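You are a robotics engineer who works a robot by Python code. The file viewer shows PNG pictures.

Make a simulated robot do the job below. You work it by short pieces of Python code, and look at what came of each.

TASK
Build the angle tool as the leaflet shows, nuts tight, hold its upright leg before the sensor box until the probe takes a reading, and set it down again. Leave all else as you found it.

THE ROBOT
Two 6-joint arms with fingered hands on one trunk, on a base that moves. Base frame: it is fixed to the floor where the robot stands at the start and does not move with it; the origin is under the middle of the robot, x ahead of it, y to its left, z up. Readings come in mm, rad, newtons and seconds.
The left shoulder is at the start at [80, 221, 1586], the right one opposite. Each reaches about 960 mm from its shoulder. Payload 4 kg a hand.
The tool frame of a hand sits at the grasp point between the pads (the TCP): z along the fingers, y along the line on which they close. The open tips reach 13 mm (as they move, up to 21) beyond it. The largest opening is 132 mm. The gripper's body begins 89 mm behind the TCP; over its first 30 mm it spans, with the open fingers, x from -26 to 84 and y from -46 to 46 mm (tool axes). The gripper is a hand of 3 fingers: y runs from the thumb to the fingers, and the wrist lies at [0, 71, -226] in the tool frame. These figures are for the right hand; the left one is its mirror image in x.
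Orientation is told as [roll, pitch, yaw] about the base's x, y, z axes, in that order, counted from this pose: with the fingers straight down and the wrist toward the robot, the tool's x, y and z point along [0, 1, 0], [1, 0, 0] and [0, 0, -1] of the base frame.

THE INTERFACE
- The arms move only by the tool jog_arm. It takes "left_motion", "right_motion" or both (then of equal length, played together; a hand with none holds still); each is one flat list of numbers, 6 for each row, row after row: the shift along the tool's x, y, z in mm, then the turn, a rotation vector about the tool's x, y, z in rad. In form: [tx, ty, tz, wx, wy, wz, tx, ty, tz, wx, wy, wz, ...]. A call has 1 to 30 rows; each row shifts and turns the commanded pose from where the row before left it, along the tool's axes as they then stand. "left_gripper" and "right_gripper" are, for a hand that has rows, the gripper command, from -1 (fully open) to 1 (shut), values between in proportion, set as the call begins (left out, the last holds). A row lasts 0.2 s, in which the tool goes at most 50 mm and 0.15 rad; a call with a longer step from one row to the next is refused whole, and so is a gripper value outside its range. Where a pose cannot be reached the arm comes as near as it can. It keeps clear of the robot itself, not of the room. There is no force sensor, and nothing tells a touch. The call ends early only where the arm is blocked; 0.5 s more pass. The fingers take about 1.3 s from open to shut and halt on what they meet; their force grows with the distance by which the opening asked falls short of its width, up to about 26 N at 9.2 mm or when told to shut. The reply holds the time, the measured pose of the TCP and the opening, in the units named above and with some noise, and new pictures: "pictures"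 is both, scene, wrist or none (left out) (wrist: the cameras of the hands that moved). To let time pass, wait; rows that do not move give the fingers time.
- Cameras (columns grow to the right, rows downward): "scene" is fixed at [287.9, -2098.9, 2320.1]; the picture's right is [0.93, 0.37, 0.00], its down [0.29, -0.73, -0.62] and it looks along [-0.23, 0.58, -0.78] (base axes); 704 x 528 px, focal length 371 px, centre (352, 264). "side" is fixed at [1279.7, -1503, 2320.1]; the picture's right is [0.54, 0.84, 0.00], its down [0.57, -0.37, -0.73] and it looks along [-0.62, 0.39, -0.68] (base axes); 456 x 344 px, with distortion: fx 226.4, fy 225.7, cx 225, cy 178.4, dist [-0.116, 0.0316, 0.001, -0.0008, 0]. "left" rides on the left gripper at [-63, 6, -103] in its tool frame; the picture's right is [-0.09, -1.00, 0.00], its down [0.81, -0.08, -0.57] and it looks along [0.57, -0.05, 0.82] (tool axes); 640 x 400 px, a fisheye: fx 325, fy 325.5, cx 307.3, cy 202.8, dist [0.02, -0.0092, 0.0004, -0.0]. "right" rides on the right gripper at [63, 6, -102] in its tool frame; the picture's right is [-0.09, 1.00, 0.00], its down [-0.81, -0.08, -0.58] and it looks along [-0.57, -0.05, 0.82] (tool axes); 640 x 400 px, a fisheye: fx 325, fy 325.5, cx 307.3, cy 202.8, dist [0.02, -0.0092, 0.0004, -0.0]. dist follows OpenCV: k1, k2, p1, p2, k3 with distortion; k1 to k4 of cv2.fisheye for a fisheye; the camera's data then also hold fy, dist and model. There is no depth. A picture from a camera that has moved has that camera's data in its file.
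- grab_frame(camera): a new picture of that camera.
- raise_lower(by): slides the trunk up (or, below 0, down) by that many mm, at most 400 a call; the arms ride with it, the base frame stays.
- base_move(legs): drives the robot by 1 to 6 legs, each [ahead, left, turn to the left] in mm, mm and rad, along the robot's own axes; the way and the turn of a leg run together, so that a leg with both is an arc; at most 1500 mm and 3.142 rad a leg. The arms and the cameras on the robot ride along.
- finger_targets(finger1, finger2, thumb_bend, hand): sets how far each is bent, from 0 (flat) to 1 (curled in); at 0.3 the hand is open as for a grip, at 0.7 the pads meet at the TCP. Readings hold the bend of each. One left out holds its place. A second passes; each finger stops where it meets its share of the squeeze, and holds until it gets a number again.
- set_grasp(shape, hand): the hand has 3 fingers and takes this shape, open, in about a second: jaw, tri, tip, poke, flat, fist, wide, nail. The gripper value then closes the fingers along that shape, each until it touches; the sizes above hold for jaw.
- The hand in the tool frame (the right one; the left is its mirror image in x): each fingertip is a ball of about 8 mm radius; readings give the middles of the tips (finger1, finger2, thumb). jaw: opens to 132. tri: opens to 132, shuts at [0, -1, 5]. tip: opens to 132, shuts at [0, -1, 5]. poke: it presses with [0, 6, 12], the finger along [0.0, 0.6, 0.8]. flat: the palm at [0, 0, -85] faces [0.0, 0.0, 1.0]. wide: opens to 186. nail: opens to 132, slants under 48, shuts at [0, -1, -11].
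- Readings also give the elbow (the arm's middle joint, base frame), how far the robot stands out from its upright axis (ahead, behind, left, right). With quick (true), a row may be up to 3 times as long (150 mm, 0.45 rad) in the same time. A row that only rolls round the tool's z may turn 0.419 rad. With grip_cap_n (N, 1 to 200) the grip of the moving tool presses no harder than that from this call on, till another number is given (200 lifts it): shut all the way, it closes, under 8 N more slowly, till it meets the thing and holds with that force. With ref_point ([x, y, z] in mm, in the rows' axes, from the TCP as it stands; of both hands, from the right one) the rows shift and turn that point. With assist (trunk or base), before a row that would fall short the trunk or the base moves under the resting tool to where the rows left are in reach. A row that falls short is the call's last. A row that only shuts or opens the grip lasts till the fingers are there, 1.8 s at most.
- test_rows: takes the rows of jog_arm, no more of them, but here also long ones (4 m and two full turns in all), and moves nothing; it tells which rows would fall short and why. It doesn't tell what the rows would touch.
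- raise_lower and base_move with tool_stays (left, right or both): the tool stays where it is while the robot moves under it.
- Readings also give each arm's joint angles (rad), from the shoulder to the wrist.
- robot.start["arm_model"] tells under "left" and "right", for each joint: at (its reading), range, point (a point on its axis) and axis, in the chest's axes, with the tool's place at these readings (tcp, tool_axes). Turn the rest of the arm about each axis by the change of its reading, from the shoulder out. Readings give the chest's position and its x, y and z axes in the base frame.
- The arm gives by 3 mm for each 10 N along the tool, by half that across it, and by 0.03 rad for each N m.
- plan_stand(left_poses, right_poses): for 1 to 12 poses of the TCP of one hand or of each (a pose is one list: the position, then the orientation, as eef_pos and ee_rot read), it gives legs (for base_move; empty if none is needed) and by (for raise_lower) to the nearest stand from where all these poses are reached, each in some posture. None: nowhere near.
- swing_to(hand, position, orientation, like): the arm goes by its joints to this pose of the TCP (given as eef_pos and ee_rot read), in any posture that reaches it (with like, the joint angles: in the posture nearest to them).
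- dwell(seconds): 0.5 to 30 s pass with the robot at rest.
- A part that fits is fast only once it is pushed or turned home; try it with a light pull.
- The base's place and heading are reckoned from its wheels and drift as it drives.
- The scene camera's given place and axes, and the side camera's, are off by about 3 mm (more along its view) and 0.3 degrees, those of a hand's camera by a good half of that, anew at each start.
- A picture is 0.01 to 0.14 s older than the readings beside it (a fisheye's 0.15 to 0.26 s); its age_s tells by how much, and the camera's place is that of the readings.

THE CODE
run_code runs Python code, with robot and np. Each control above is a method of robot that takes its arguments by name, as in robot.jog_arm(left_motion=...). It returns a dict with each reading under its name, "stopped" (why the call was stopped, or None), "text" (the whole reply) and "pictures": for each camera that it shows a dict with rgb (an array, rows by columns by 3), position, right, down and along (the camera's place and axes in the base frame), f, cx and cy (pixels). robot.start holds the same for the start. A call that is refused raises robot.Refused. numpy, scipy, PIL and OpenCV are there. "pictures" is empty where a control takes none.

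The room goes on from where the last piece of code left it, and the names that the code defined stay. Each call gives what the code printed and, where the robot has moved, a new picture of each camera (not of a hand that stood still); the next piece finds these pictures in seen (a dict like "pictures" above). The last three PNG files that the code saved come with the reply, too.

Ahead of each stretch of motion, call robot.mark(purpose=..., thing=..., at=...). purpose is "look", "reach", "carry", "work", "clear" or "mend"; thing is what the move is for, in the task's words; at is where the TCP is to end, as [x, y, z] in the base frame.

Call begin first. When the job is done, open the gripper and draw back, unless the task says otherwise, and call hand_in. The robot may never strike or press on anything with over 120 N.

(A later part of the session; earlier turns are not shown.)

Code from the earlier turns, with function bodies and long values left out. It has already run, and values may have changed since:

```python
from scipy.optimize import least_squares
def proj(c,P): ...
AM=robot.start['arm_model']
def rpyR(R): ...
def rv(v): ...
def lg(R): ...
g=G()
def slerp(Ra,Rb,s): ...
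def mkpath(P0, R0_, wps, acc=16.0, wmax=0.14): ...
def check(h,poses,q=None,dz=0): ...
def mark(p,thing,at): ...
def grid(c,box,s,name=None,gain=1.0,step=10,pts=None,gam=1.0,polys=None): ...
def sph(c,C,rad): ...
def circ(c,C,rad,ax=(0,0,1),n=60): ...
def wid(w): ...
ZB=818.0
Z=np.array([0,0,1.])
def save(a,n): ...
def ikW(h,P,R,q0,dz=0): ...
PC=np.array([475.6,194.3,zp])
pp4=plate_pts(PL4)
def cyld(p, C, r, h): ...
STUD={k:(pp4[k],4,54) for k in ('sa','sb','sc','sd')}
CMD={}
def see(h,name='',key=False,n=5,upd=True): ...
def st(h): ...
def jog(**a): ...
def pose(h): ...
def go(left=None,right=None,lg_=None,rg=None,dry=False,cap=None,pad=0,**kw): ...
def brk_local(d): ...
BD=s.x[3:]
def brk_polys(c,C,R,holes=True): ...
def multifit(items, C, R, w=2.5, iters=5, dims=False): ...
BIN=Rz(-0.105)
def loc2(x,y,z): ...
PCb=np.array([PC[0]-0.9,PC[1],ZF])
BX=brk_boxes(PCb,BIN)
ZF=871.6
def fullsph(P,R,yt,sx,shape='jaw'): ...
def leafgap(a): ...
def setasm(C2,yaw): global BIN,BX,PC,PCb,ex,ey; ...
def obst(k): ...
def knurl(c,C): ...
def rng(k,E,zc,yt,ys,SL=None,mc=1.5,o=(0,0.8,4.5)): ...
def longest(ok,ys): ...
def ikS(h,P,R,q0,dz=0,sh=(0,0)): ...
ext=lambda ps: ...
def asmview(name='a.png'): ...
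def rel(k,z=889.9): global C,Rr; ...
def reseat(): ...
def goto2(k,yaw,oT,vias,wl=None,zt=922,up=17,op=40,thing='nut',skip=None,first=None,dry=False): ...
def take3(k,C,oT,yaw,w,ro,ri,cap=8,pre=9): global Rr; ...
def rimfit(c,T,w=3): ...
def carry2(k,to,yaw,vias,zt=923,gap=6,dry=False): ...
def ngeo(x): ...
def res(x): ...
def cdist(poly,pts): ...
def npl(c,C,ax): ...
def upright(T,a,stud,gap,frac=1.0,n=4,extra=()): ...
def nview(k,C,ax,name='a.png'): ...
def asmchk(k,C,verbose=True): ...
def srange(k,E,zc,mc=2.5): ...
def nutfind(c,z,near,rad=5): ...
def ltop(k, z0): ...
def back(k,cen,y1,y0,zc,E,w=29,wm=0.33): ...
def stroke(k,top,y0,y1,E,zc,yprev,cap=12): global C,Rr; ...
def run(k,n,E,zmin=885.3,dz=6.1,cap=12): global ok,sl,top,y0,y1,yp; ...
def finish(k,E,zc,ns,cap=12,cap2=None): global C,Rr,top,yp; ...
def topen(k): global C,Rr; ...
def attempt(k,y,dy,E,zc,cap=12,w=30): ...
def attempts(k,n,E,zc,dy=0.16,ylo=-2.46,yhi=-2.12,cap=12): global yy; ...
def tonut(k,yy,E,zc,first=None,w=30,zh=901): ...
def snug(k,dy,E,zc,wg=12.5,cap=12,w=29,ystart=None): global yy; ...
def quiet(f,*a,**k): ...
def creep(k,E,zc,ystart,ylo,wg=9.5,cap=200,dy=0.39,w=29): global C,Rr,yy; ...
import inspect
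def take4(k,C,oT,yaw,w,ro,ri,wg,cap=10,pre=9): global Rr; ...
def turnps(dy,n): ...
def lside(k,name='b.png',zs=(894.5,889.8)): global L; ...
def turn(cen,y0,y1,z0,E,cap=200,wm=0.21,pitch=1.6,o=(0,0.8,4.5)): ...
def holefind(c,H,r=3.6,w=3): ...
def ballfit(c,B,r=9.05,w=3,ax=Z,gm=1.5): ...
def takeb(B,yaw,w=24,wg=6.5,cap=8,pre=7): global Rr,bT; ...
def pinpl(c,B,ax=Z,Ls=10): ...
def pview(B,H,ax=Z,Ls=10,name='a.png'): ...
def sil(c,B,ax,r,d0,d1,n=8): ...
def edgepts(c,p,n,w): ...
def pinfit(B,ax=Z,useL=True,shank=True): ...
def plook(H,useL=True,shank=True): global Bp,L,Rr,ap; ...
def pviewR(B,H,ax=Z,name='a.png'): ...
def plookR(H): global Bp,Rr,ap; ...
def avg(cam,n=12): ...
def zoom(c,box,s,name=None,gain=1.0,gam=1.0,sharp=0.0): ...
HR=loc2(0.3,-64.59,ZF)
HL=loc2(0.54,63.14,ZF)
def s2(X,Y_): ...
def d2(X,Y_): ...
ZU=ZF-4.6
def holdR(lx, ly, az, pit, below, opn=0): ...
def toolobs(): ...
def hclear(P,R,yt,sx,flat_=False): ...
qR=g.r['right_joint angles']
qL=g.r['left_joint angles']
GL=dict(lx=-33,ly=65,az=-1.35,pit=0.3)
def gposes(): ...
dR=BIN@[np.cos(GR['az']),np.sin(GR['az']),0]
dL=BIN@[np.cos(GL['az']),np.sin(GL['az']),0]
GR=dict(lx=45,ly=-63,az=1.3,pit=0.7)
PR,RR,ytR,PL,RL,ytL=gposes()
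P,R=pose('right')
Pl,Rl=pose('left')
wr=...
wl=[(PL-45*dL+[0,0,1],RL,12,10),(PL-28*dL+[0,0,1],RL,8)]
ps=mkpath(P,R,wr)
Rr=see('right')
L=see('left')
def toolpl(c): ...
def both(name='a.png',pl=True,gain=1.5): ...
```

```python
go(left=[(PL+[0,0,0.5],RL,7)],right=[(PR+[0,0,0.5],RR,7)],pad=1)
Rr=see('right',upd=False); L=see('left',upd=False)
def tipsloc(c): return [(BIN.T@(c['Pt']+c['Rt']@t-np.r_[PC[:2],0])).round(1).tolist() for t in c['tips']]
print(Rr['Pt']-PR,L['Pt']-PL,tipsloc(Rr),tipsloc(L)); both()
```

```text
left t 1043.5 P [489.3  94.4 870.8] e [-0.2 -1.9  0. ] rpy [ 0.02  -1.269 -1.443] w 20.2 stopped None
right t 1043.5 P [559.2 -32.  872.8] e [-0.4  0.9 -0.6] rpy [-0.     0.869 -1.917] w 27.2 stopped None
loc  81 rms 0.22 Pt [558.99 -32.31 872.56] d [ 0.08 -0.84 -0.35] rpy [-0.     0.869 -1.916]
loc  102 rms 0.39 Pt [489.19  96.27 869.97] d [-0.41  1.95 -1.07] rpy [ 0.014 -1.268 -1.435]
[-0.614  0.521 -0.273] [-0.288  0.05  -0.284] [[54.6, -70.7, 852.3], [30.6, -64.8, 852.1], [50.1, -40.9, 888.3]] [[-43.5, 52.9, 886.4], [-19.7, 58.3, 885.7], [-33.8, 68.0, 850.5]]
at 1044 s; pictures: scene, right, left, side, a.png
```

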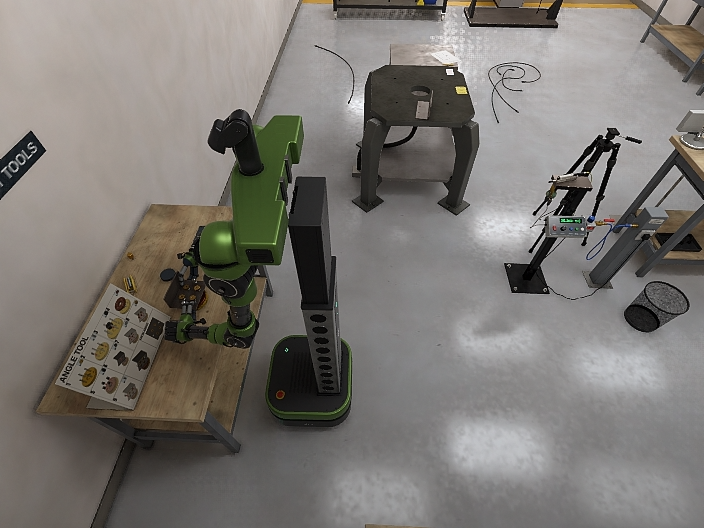

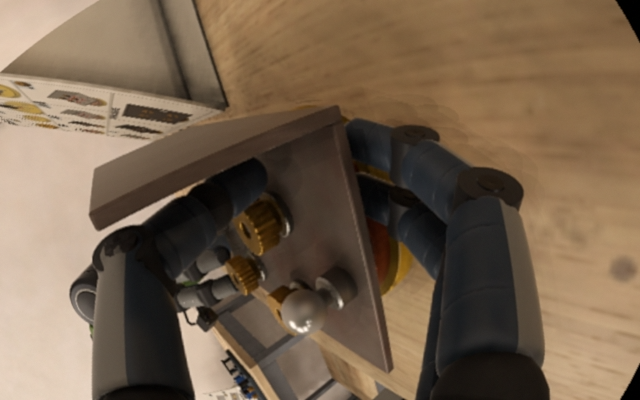

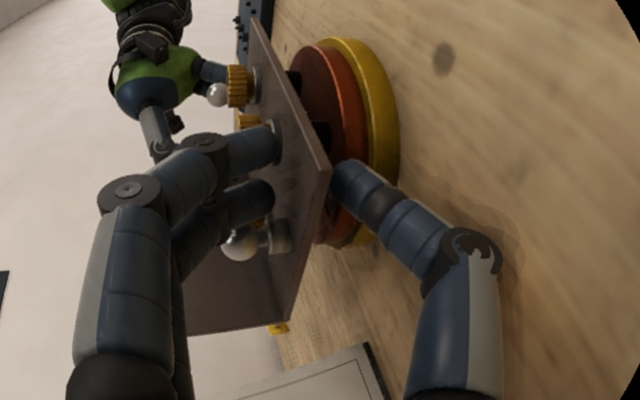

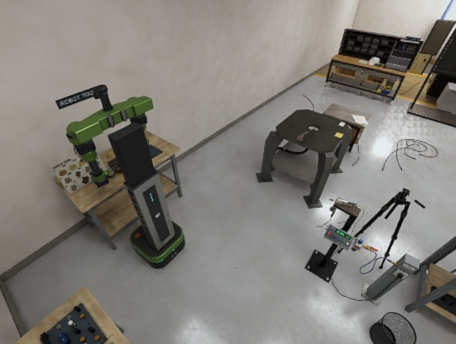

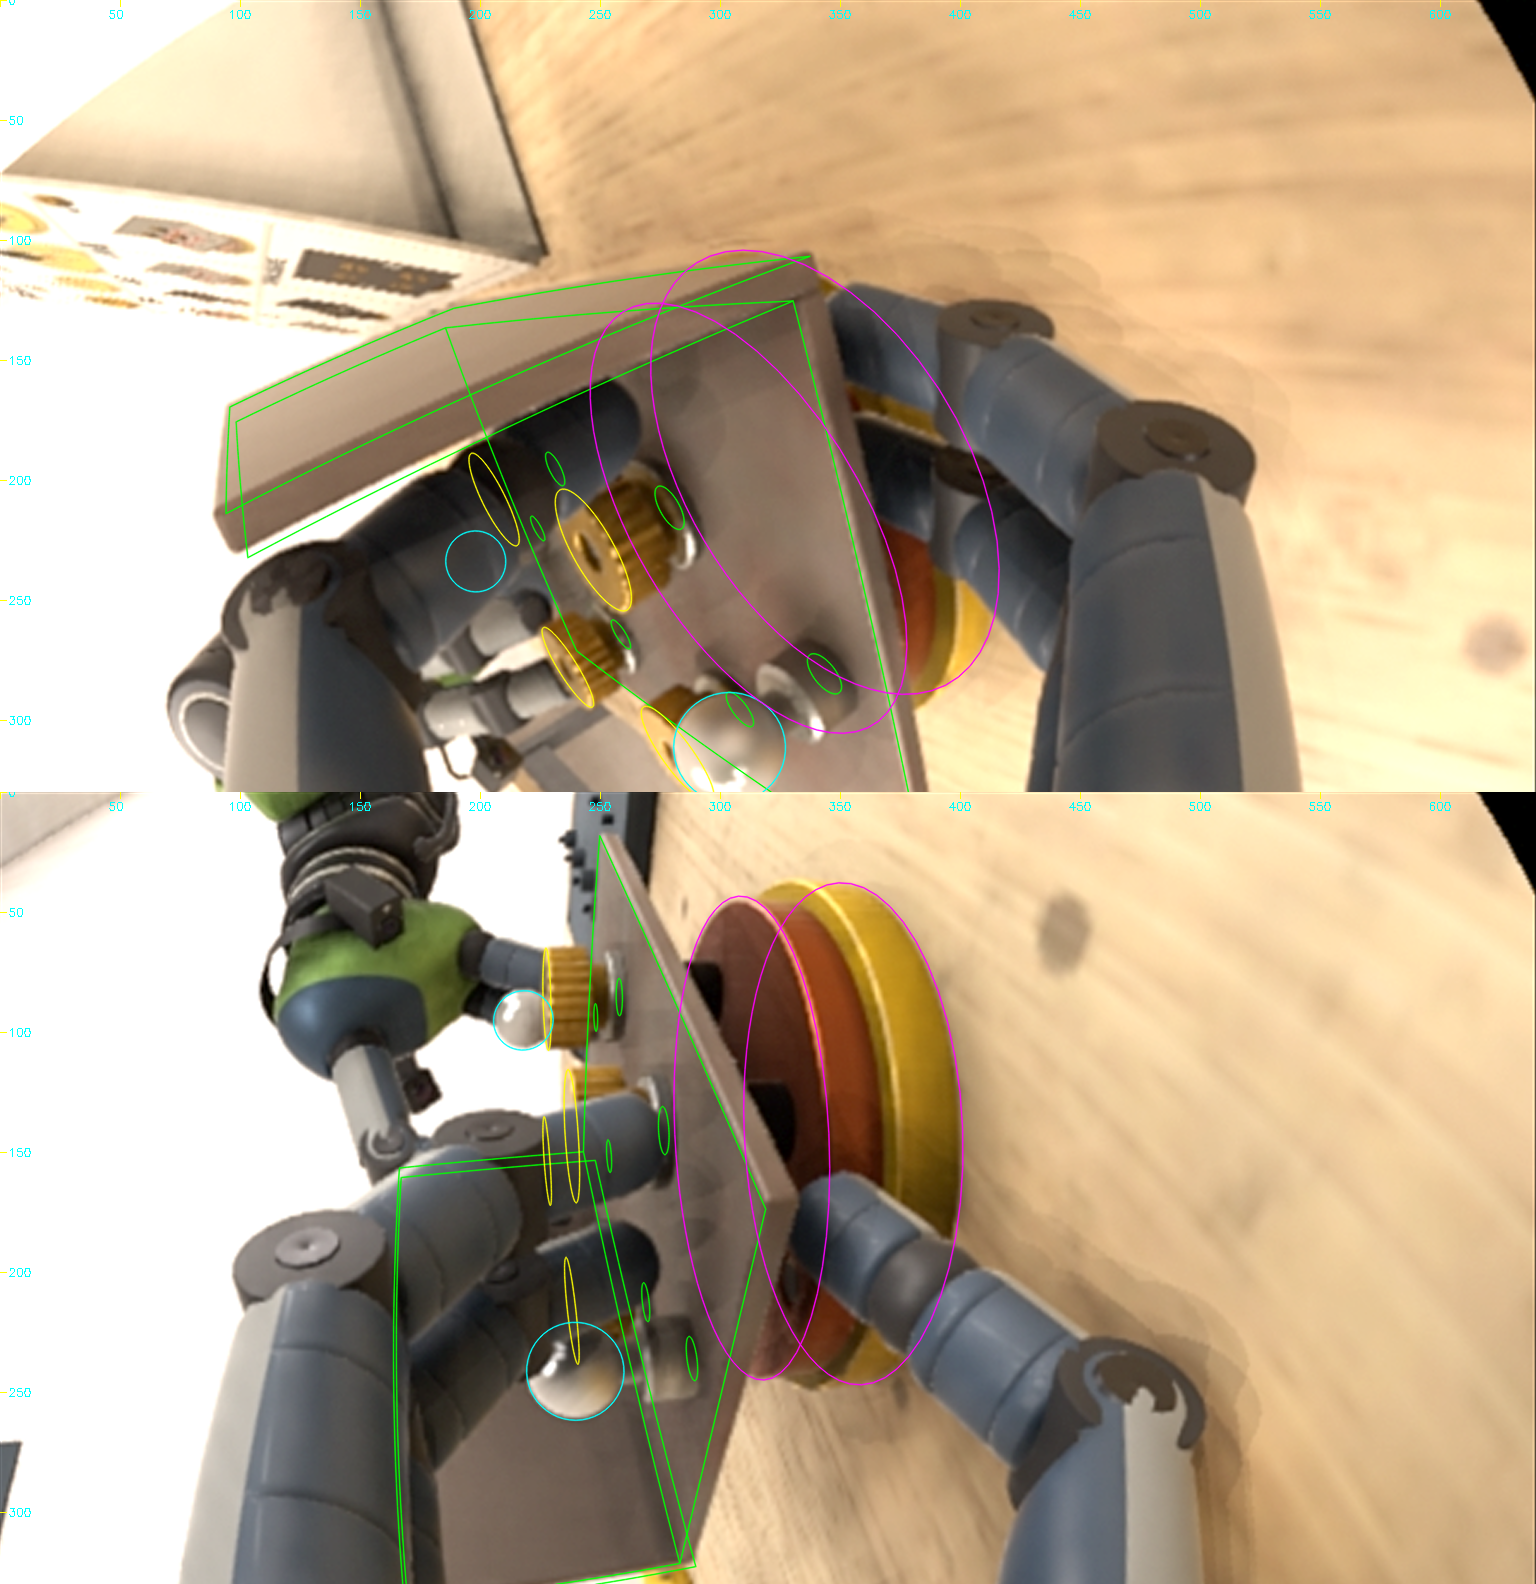

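```python
go(left=[(PL+1.5*dL+[0,0,0.8],RL,2)],right=[(PR+1.5*dR+[0,0,0.8],RR,2)],rg=wid(7),lg_=wid(1.2),cap=200,pad=3)
Rr=see('right',upd=False); L=see('left',upd=False)
print(Rr['Pt']-CMD['right'][0],L['Pt']-CMD['left'][0],tipsloc(Rr),tipsloc(L),Rr['tips'].tolist(),L['tips'].tolist()); both()
g.R0,g.L0=Rr,L
```

```text
left t 1044.9 P [488.3  97.7 872.8] e [-1.4  3.   1.8] rpy [ 0.024 -1.278 -1.446] w 0.1 stopped None
right t 1044.9 P [561.3 -32.2 876.4] e [ 1.2 -0.8  2.8] rpy [ 0.039  0.933 -1.871] w 9.2 stopped None
loc  90 rms 0.20 Pt [561.04 -31.29 877.67] d [ 0.98  0.13 -0.07] rpy [ 0.031  0.929 -1.868]
loc  198 rms 0.27 Pt [485.    96.76 872.  ] d [ 0.43  0.22 -0.76] rpy [-0.039 -1.268 -1.447]
[0.931 0.127 4.039] [-4.702  2.028  0.946] [[58.7, -62.6, 865.0], [35.2, -57.0, 864.2], [48.2, -55.5, 881.3]] [[-48.4, 56.5, 876.2], [-24.8, 62.8, 875.4], [-37.4, 63.1, 863.0]] [[12.0, 12.2, 5.2], [-12.2, 12.7, 5.2], [0.3, -3.6, -1.2]] [[-12.2, 6.0, 5.7], [12.1, 4.8, 3.5], [-0.1, -7.9, 5.0]]
at 1054 s; pictures: scene, right, left, side, a.png
```

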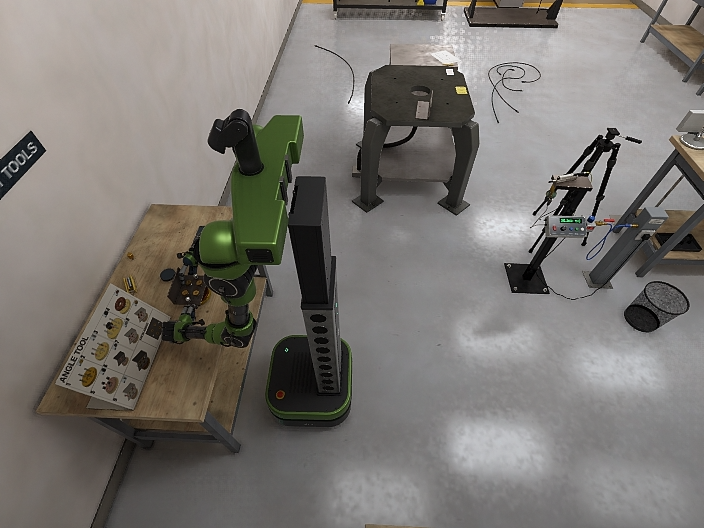

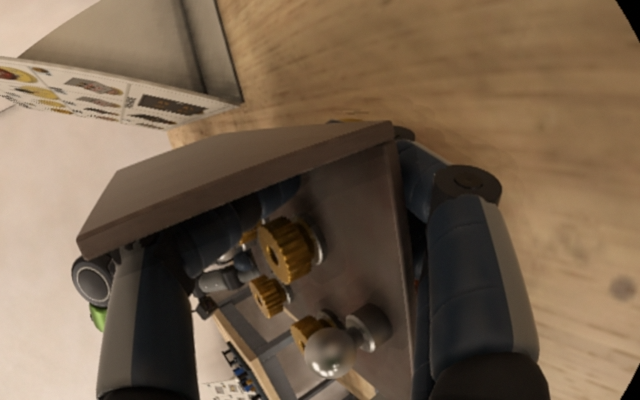

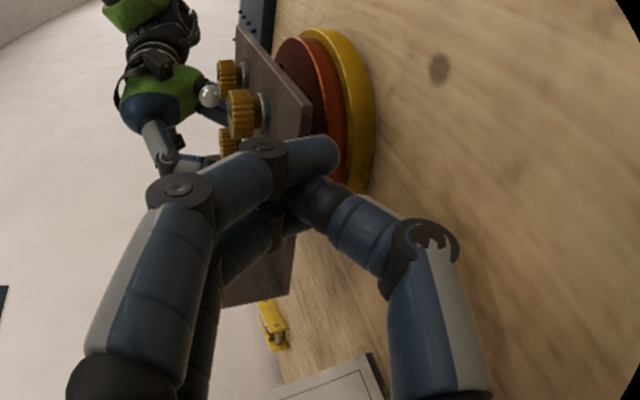

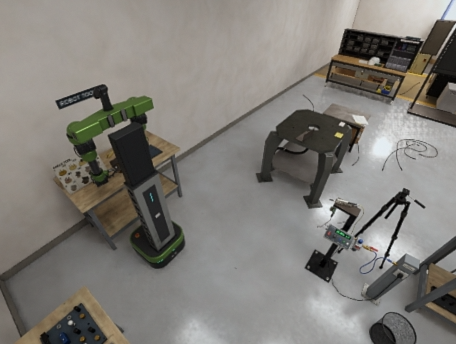

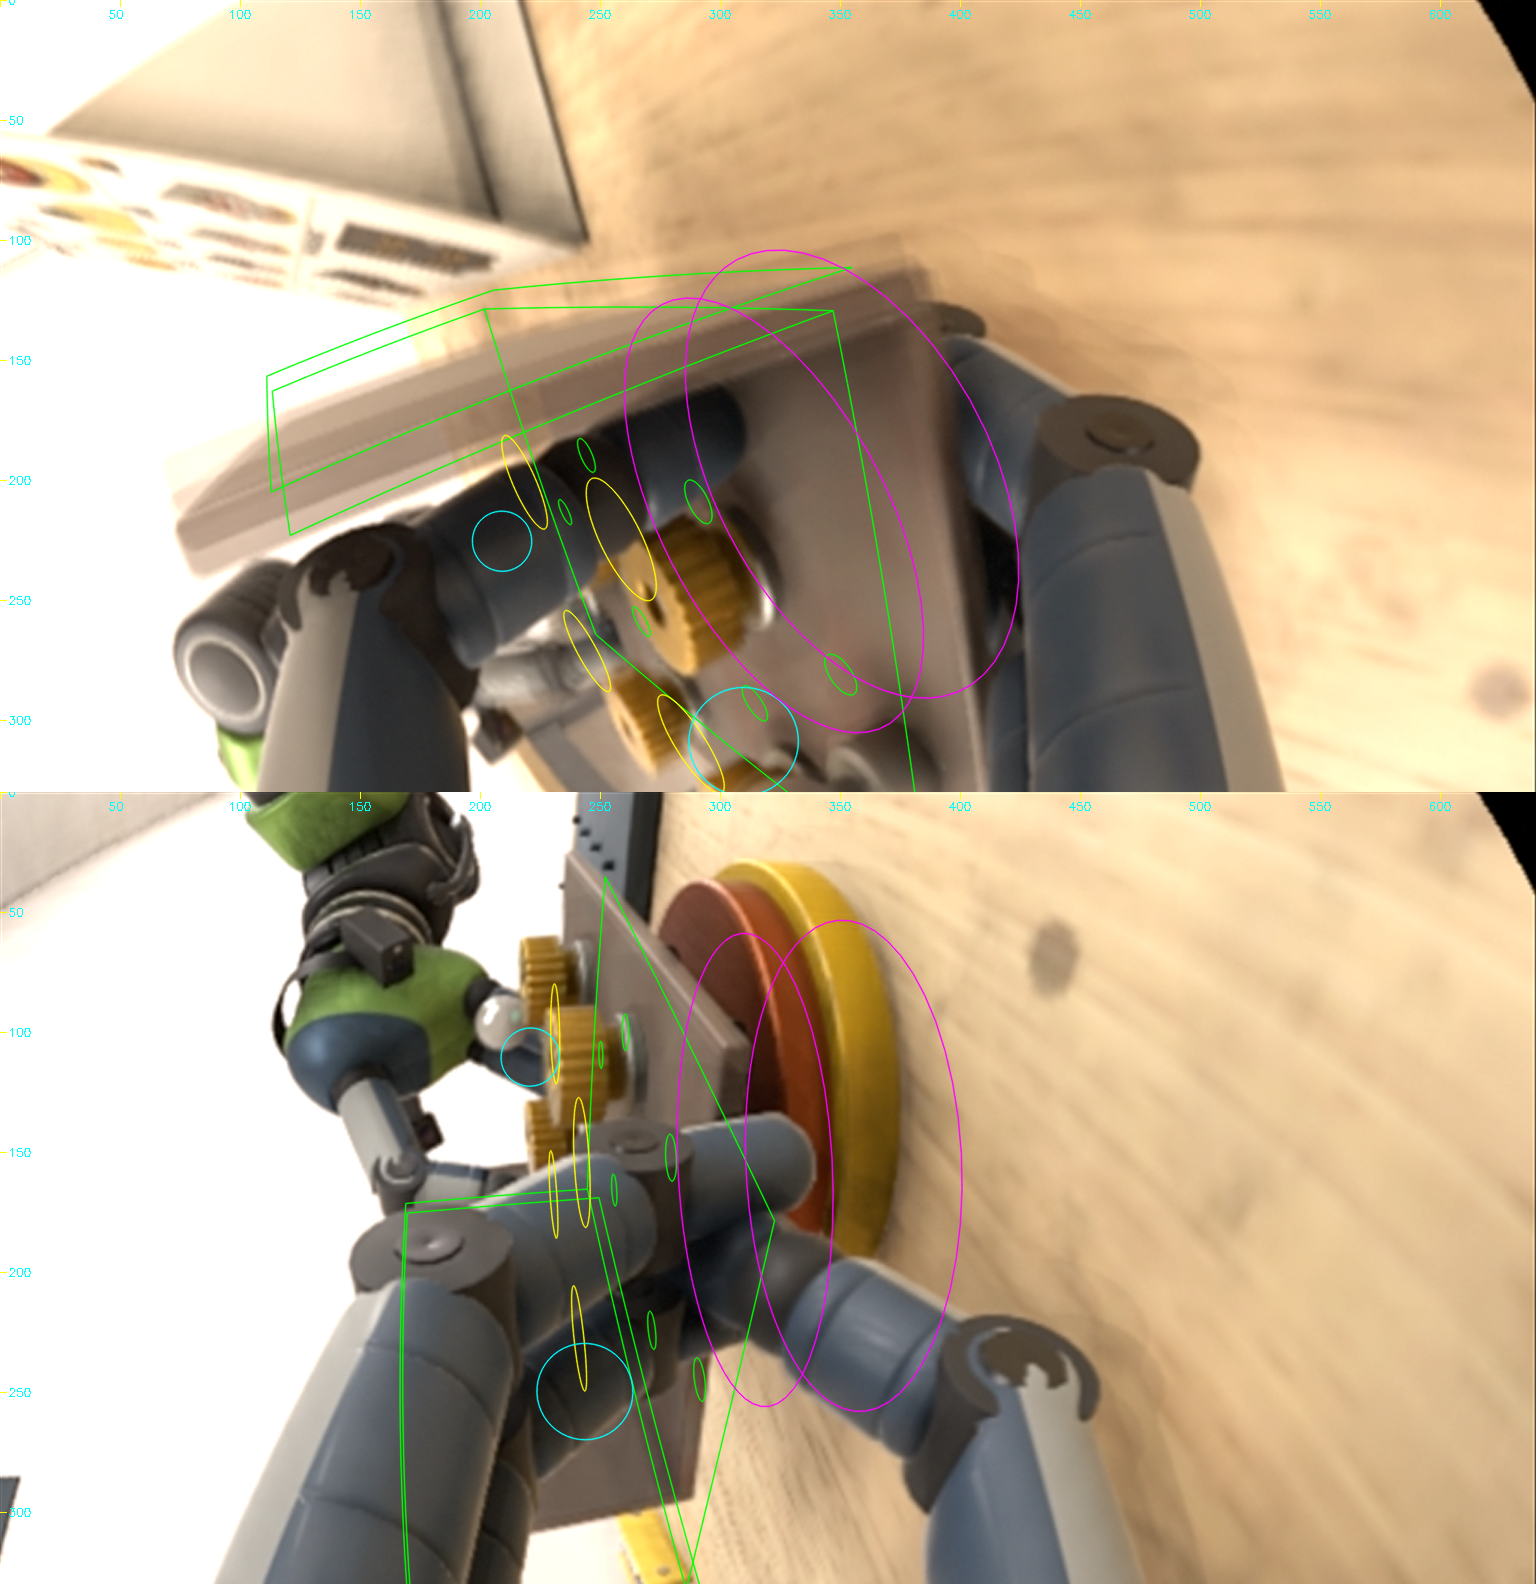

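```python
mark('mend','angle tool',CMD['right'][0])
jog(left_motion=[0.]*12,right_motion=[0.]*12,left_gripper=wid(20),right_gripper=wid(28)); st('right'); st('left')
print(g.r['right_fingertips'],g.r['left_fingertips'])
Rr=see('right',upd=False); L=see('left',upd=False); print(g.r['time']); both()
```

```text
right t 1060.5 P [560.2 -32.2 878.6] e [ 0.1 -0.8  5. ] rpy [ 0.035  0.929 -1.861] w 26.4 stopped None
left t 1060.5 P [484.2  96.8 872.3] e [-5.5  2.   1.2] rpy [-0.031 -1.27  -1.454] w 11.8 stopped None
[[12.6, 22.2, 4.8], [-12.1, 20.8, 5.0], [-0.2, -19.9, 3.3]] [[-11.6, 9.1, 3.5], [11.5, 7.8, 1.3], [0.6, 2.9, -6.1]]
loc  75 rms 0.24 Pt [561.39 -31.98 878.33] d [ 1.43  0.19 -0.55] rpy [ 0.036  0.929 -1.861]
loc  184 rms 0.29 Pt [484.96  97.53 872.01] d [ 0.35  0.85 -0.72] rpy [-0.036 -1.269 -1.448]
1060.5
at 1061 s; pictures: scene, right, left, side, a.png
```

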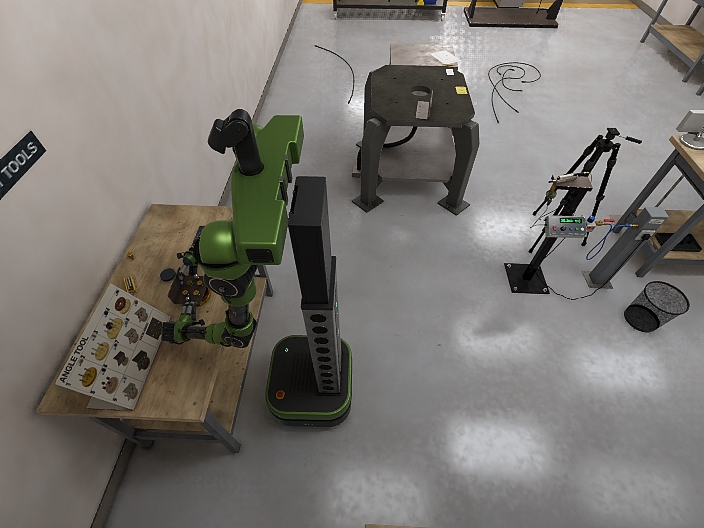

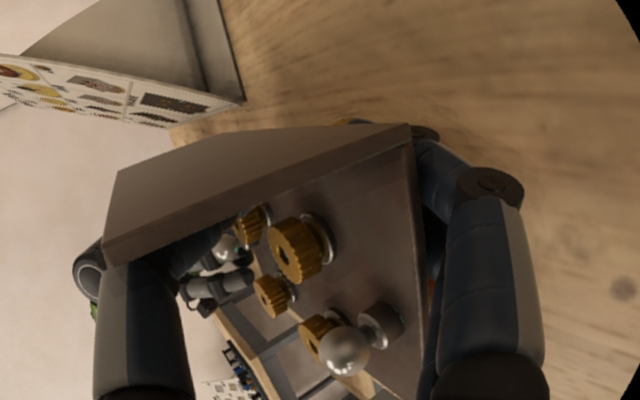

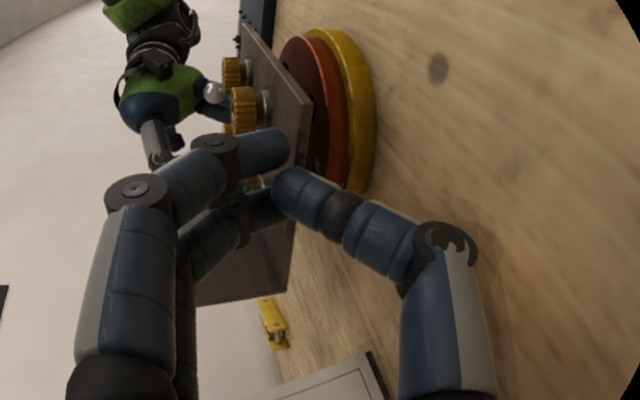

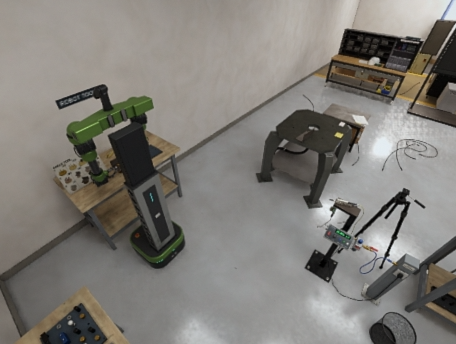

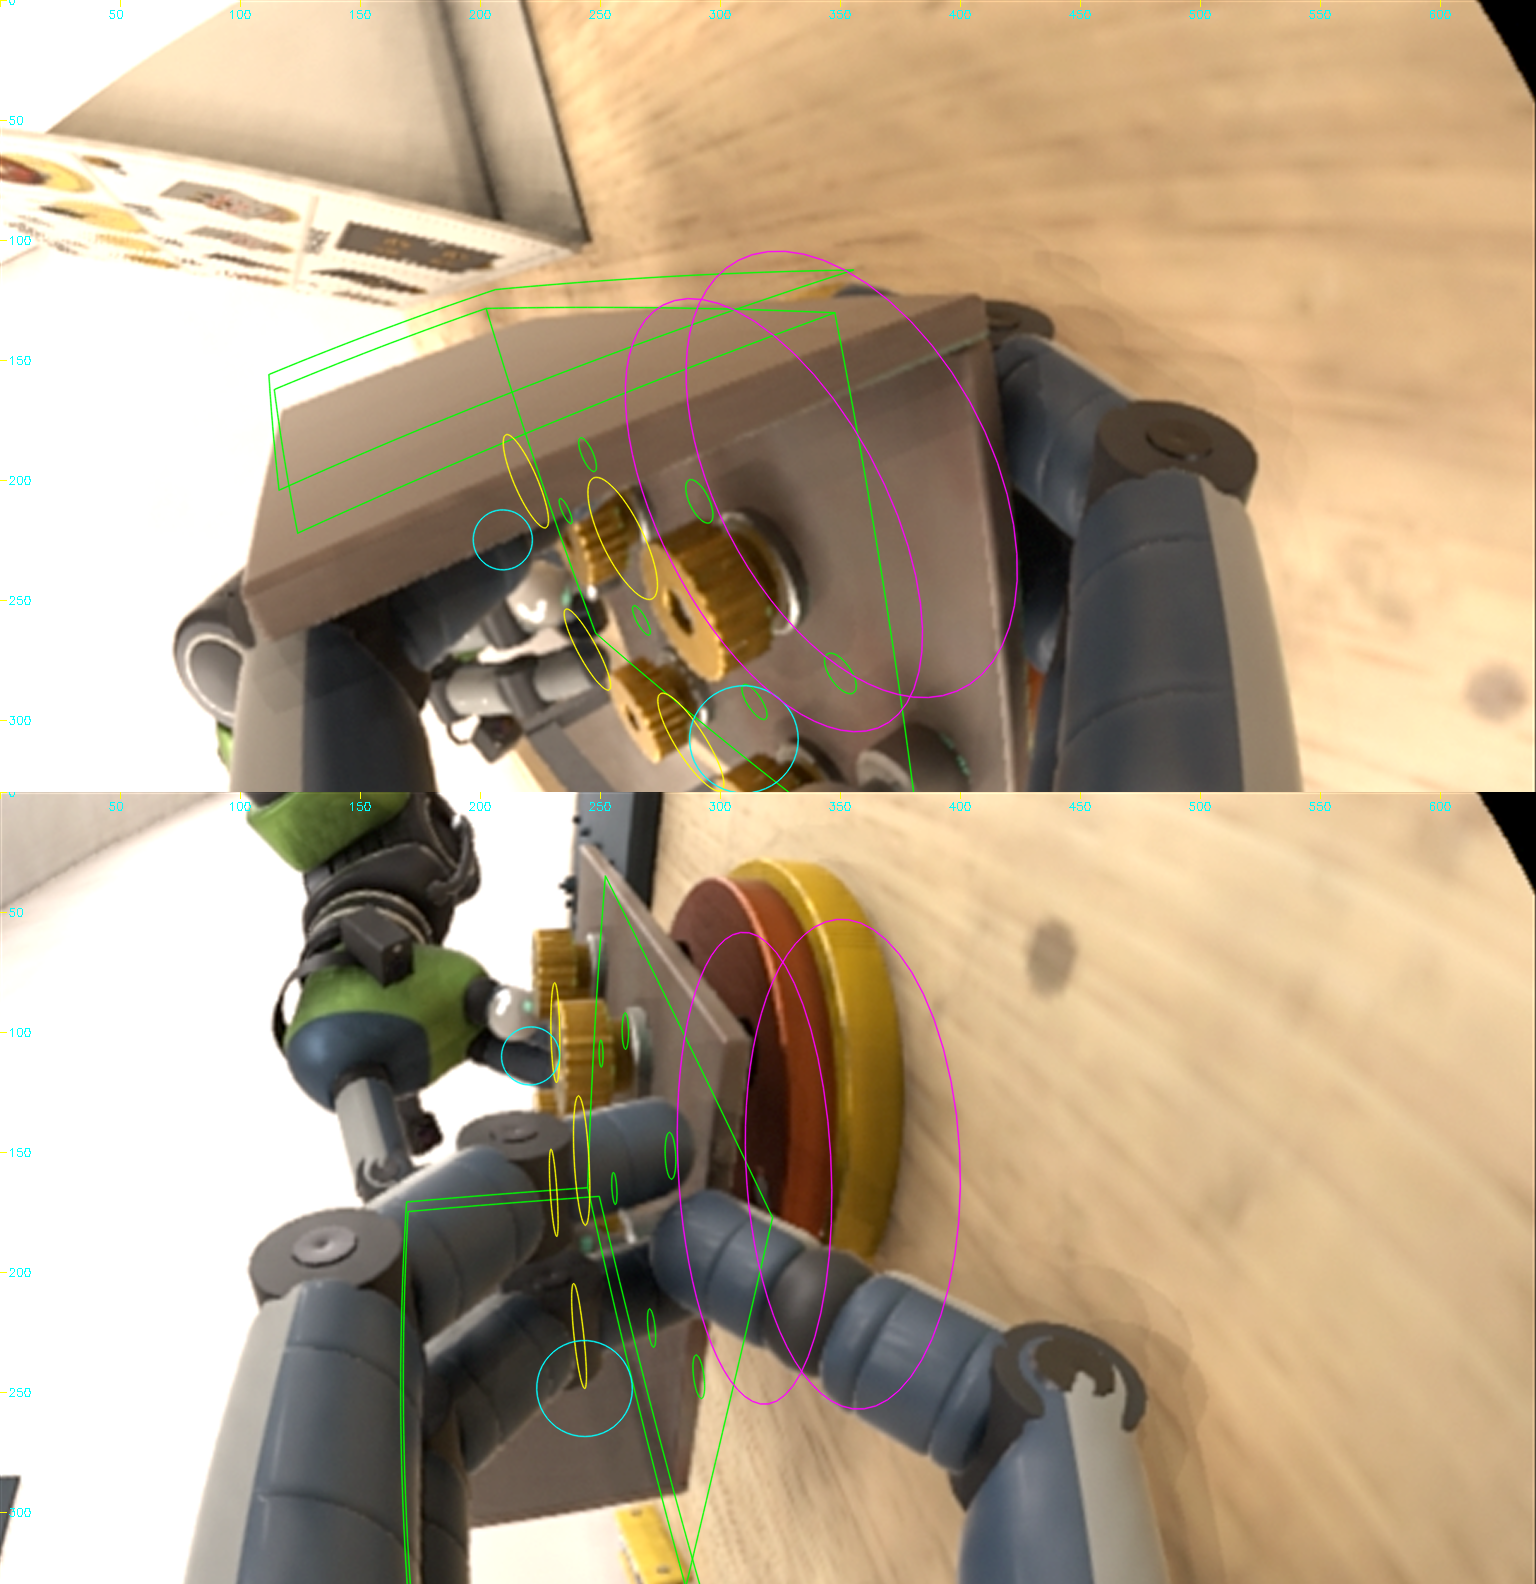

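```python
save(np.vstack([grid(Rr,(80,100,460,400),3.4,None,1.7,gam=0.8,step=20),grid(L,(150,0,530,330),3.4,None,1.7,gam=0.8,step=20)]),'a.png')
print(g.r['text'][-1500:])
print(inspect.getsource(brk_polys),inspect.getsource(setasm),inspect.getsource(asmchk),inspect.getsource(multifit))
```

```text
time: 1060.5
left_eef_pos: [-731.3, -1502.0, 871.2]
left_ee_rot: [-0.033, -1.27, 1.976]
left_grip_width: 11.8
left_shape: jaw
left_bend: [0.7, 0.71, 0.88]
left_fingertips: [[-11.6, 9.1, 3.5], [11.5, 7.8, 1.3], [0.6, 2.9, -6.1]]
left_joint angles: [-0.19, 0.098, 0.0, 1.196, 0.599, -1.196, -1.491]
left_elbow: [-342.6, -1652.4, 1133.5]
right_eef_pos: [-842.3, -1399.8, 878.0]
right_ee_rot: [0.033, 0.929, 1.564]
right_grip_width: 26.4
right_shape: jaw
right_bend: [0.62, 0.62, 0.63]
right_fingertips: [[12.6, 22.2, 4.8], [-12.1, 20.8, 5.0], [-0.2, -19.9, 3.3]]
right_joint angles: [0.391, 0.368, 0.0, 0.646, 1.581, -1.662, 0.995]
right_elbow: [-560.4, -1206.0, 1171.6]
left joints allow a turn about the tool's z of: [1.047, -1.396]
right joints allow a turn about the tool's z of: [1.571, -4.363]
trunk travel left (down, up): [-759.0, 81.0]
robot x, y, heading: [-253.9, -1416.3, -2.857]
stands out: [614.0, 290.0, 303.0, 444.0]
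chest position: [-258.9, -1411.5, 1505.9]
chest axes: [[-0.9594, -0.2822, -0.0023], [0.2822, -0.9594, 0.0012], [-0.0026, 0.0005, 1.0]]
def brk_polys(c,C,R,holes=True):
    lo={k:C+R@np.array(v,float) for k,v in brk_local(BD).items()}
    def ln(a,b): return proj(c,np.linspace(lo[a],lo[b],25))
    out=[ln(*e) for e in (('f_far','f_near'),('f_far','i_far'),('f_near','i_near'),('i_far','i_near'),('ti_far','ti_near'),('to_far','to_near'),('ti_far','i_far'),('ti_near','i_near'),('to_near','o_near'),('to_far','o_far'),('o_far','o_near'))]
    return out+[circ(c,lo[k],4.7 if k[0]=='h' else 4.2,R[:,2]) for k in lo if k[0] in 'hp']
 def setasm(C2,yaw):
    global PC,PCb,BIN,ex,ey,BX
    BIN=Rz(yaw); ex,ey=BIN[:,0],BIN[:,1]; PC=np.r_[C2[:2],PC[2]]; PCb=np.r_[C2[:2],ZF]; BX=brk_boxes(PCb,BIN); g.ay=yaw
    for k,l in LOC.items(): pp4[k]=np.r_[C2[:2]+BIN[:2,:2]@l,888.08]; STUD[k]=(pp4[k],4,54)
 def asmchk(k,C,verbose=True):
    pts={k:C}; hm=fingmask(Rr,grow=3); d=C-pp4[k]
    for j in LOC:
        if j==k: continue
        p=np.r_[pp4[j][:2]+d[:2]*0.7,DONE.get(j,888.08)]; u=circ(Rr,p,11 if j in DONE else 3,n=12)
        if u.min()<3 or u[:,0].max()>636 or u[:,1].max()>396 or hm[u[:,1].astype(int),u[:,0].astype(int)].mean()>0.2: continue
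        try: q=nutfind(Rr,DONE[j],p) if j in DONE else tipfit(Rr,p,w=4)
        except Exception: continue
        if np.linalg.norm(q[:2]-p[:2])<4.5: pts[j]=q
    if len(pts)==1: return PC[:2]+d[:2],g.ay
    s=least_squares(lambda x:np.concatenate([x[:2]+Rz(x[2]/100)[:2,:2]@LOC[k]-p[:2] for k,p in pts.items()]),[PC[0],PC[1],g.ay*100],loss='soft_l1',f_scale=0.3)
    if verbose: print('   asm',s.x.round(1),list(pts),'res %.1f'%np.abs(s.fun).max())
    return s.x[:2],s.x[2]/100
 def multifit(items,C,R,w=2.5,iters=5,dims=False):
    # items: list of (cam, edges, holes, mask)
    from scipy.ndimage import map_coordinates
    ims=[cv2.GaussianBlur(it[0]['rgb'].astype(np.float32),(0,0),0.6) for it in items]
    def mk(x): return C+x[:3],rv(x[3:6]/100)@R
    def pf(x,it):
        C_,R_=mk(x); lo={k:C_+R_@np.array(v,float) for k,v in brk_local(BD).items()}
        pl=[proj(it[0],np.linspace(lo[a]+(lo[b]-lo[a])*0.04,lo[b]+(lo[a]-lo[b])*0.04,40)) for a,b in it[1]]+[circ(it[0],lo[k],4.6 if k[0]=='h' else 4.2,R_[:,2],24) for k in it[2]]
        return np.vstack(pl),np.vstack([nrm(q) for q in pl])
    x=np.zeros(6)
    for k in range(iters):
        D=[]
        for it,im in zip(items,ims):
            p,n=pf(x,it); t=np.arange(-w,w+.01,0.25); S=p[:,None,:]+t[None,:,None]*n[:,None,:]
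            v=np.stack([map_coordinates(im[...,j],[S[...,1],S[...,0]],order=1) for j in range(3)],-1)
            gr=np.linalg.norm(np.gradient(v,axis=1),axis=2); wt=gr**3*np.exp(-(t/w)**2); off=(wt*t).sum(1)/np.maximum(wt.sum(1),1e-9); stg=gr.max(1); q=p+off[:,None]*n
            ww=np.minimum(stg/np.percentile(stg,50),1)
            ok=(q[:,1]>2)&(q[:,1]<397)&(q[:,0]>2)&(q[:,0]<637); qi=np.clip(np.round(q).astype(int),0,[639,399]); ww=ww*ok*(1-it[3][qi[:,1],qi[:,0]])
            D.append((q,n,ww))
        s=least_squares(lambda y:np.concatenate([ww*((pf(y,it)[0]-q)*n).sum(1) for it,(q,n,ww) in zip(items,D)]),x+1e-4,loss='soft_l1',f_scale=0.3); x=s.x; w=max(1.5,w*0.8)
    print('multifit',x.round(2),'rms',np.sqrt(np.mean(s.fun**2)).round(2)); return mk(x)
at 1061 s; pictures: none, as the robot has not moved
```

View /tmp/a.png

```text
The path /tmp/a.png does not exist. Please provide a valid path.
```

```python
grid(Rr,(80,100,460,400),4,'b.png',1.7,gam=0.8,step=20); grid(L,(150,0,450,330),4,'c.png',1.7,gam=0.8,step=20); print(brk_local(BD))
```

```text
{'f_far': (np.float64(-52.7959097270522), np.float64(79.6), 0), 'f_near': (np.float64(-52.7959097270522), np.float64(-79.6), 0), 'fb_far': (np.float64(-52.7959097270522), np.float64(79.6), np.float64(-4.585217552924541)), 'i_far': (np.float64(65.51683844781012), np.float64(79.6), 0), 'i_near': (np.float64(65.51683844781012), np.float64(-79.6), 0), 'o_far': (np.float64(70.10205600073466), np.float64(79.6), np.float64(-4.585217552924541)), 'o_near': (np.float64(70.10205600073466), np.float64(-79.6), np.float64(-4.585217552924541)), 'to_far': (np.float64(70.10205600073466), np.float64(79.6), np.float64(68.4462963199871)), 'to_near': (np.float64(70.10205600073466), np.float64(-79.6), np.float64(68.4462963199871)), 'ti_far':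 (np.float64(65.51683844781012), np.float64(79.6), np.float64(68.4462963199871)), 'ti_near': (np.float64(65.51683844781012), np.float64(-79.6), np.float64(68.4462963199871)), 'p_far': (np.float64(0.11752799751737915), np.float64(63.94630443089861), 0), 'p_near': (np.float64(0.11752799751737915), np.float64(-63.94630443089861), 0), 'hf_far': (np.float64(-25.809281248562844), np.float64(27.896340266435875), 0), 'hf_near': (np.float64(-25.809281248562844), np.float64(-27.896340266435875), 0), 'hl_far': (np.float64(25.809281248562844), np.float64(27.896340266435875), 0), 'hl_near': (np.float64(25.809281248562844), np.float64(-27.896340266435875), 0)}
at 1061 s; pictures: b.png, c.png
```

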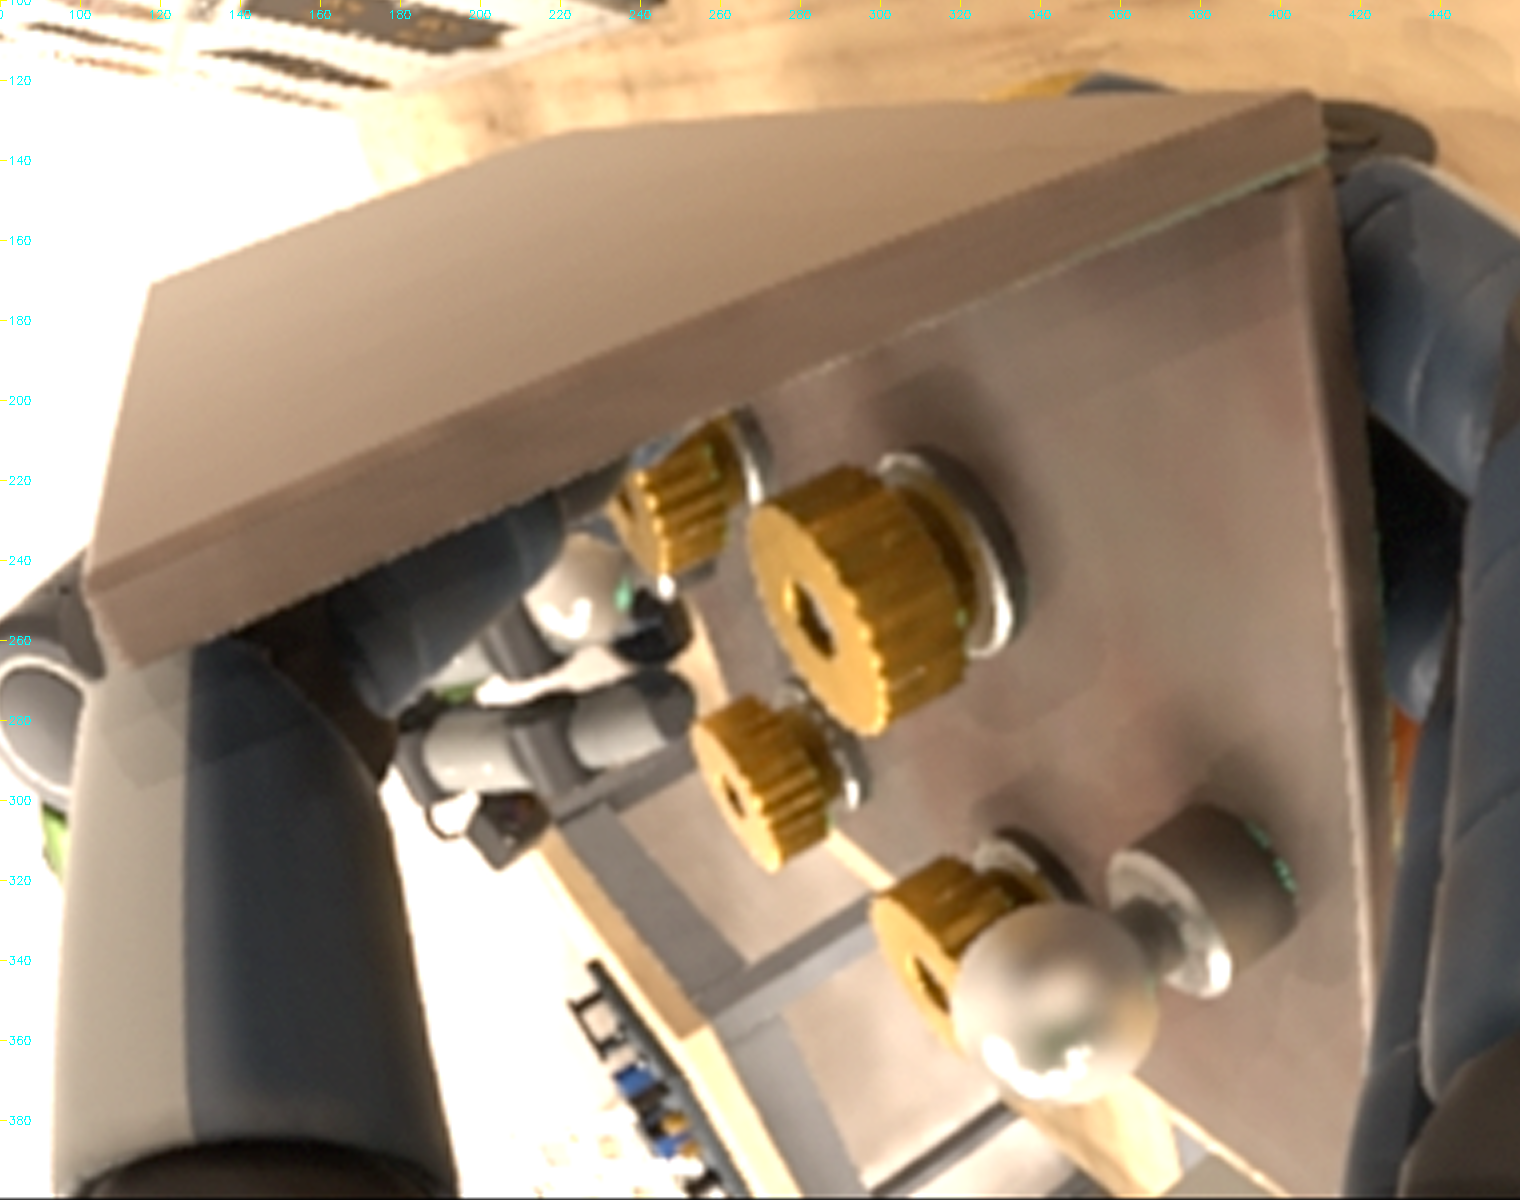

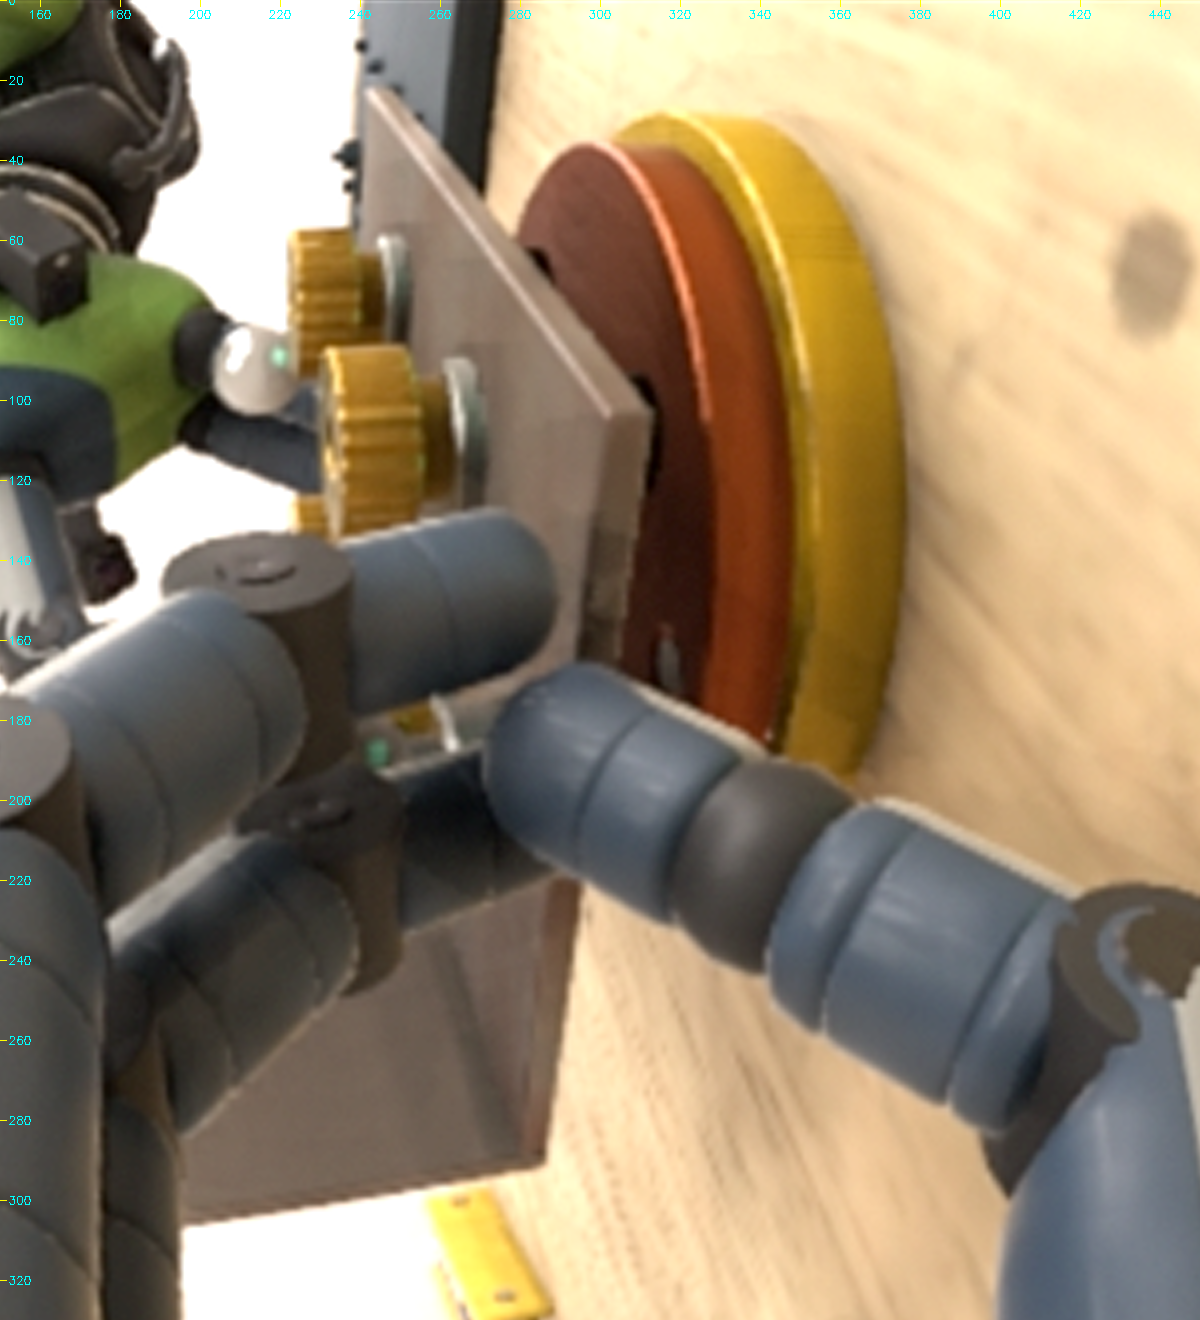

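```python
LP={k:np.array(v,float) for k,v in brk_local(BD).items()}
LP.update({'bR':np.array([0.1,-63.9,22.05]),'bL':np.array([0.1,63.9,22.05]),'nsa':np.array([-25.9,27.9,18.1]),'nsb':np.array([25.9,27.9,18.1]),'nsc':np.array([25.9,-27.9,18.1]),'nsd':np.array([-25.9,-27.9,18.1])})
def posefit(obs,C0,R0):
    f=lambda x:np.concatenate([proj(c,C0+x[:3]+rv(x[3:]/100)@R0@LP[k])-uv for c,k,uv in obs])
    s=least_squares(f,np.zeros(6),loss='soft_l1',f_scale=1.0); print('res',s.fun.round(1)); return C0+s.x[:3],rv(s.x[3:]/100)@R0
TC,TR=posefit([(Rr,'to_near',(101.5,248)),(Rr,'ti_near',(112,267)),(Rr,'o_near',(406,122)),(Rr,'to_far',(118,171)),(Rr,'o_far',(218,134)),(Rr,'bR',(343.5,350.5)),(Rr,'nsc',(283,255)),(Rr,'nsa',(264,298.5)),(L,'f_far',(302,104)),(L,'f_near',(242,22.5)),(L,'o_far',(286,291)),(L,'bR',(213,92))],PCb,BIN)
print(TC,lg(TR),PCb,g.ay)
def tl(c,C=None,R=None):
    C=TC if C is None else C; R=TR if R is None else R
    return [(R.T@(c['Pt']+c['Rt']@t-C)).round(1).tolist() for t in c['tips']]
print(tl(Rr),tl(L))
print('right cmd',CMD['right'][0],rpyR(CMD['right'][1]),'left',CMD['left'][0],rpyR(CMD['left'][1]))
print('rot err R',lg(Rr['Rt']@CMD['right'][1].T),'L',lg(L['Rt']@CMD['left'][1].T))
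print(check('right',[CMD['right'][:2]]),check('left',[CMD['left'][:2]]))
```

```text
res [-0.4 -1.2  0.7  3.1 -0.2  0.3  0.5  1.5  3.3 -0.4 -0.   0.6  0.  -1.7  0.6 -0.3 -0.6  0.1 -1.1  0.7 -0.4  1.   0.7  0.4]
[509.856   2.186 873.791] [-0.031  0.007 -0.02 ] [517.671  28.637 871.6  ] -0.07341420789746411
[[62.0, -45.5, -16.9], [38.6, -37.3, -16.3], [55.9, -19.7, 18.2]] [[-37.6, 87.4, 8.5], [-14.9, 92.3, 8.0], [-26.7, 99.7, 5.8]]
right cmd [560.106 -31.419 873.632] [-0.     0.871 -1.915] left [489.697  94.737 871.053] [ 0.    -1.271 -1.423]
rot err R [ 0.049 -0.039  0.026] L [-0.     0.011 -0.06 ]
{'margin': np.float64(0.41), 'err': np.float64(0.0), 'dq': np.float64(0.1), 'q': array([ 0.37,  0.32,  0.  ,  0.75,  1.55, -1.59,  1.07])} {'margin': np.float64(0.86), 'err': np.float64(0.0), 'dq': np.float64(0.06), 'q': array([-0.2 ,  0.09,  0.  ,  1.2 ,  0.59, -1.15, -1.43])}
at 1061 s; pictures: none, as the robot has not moved
```

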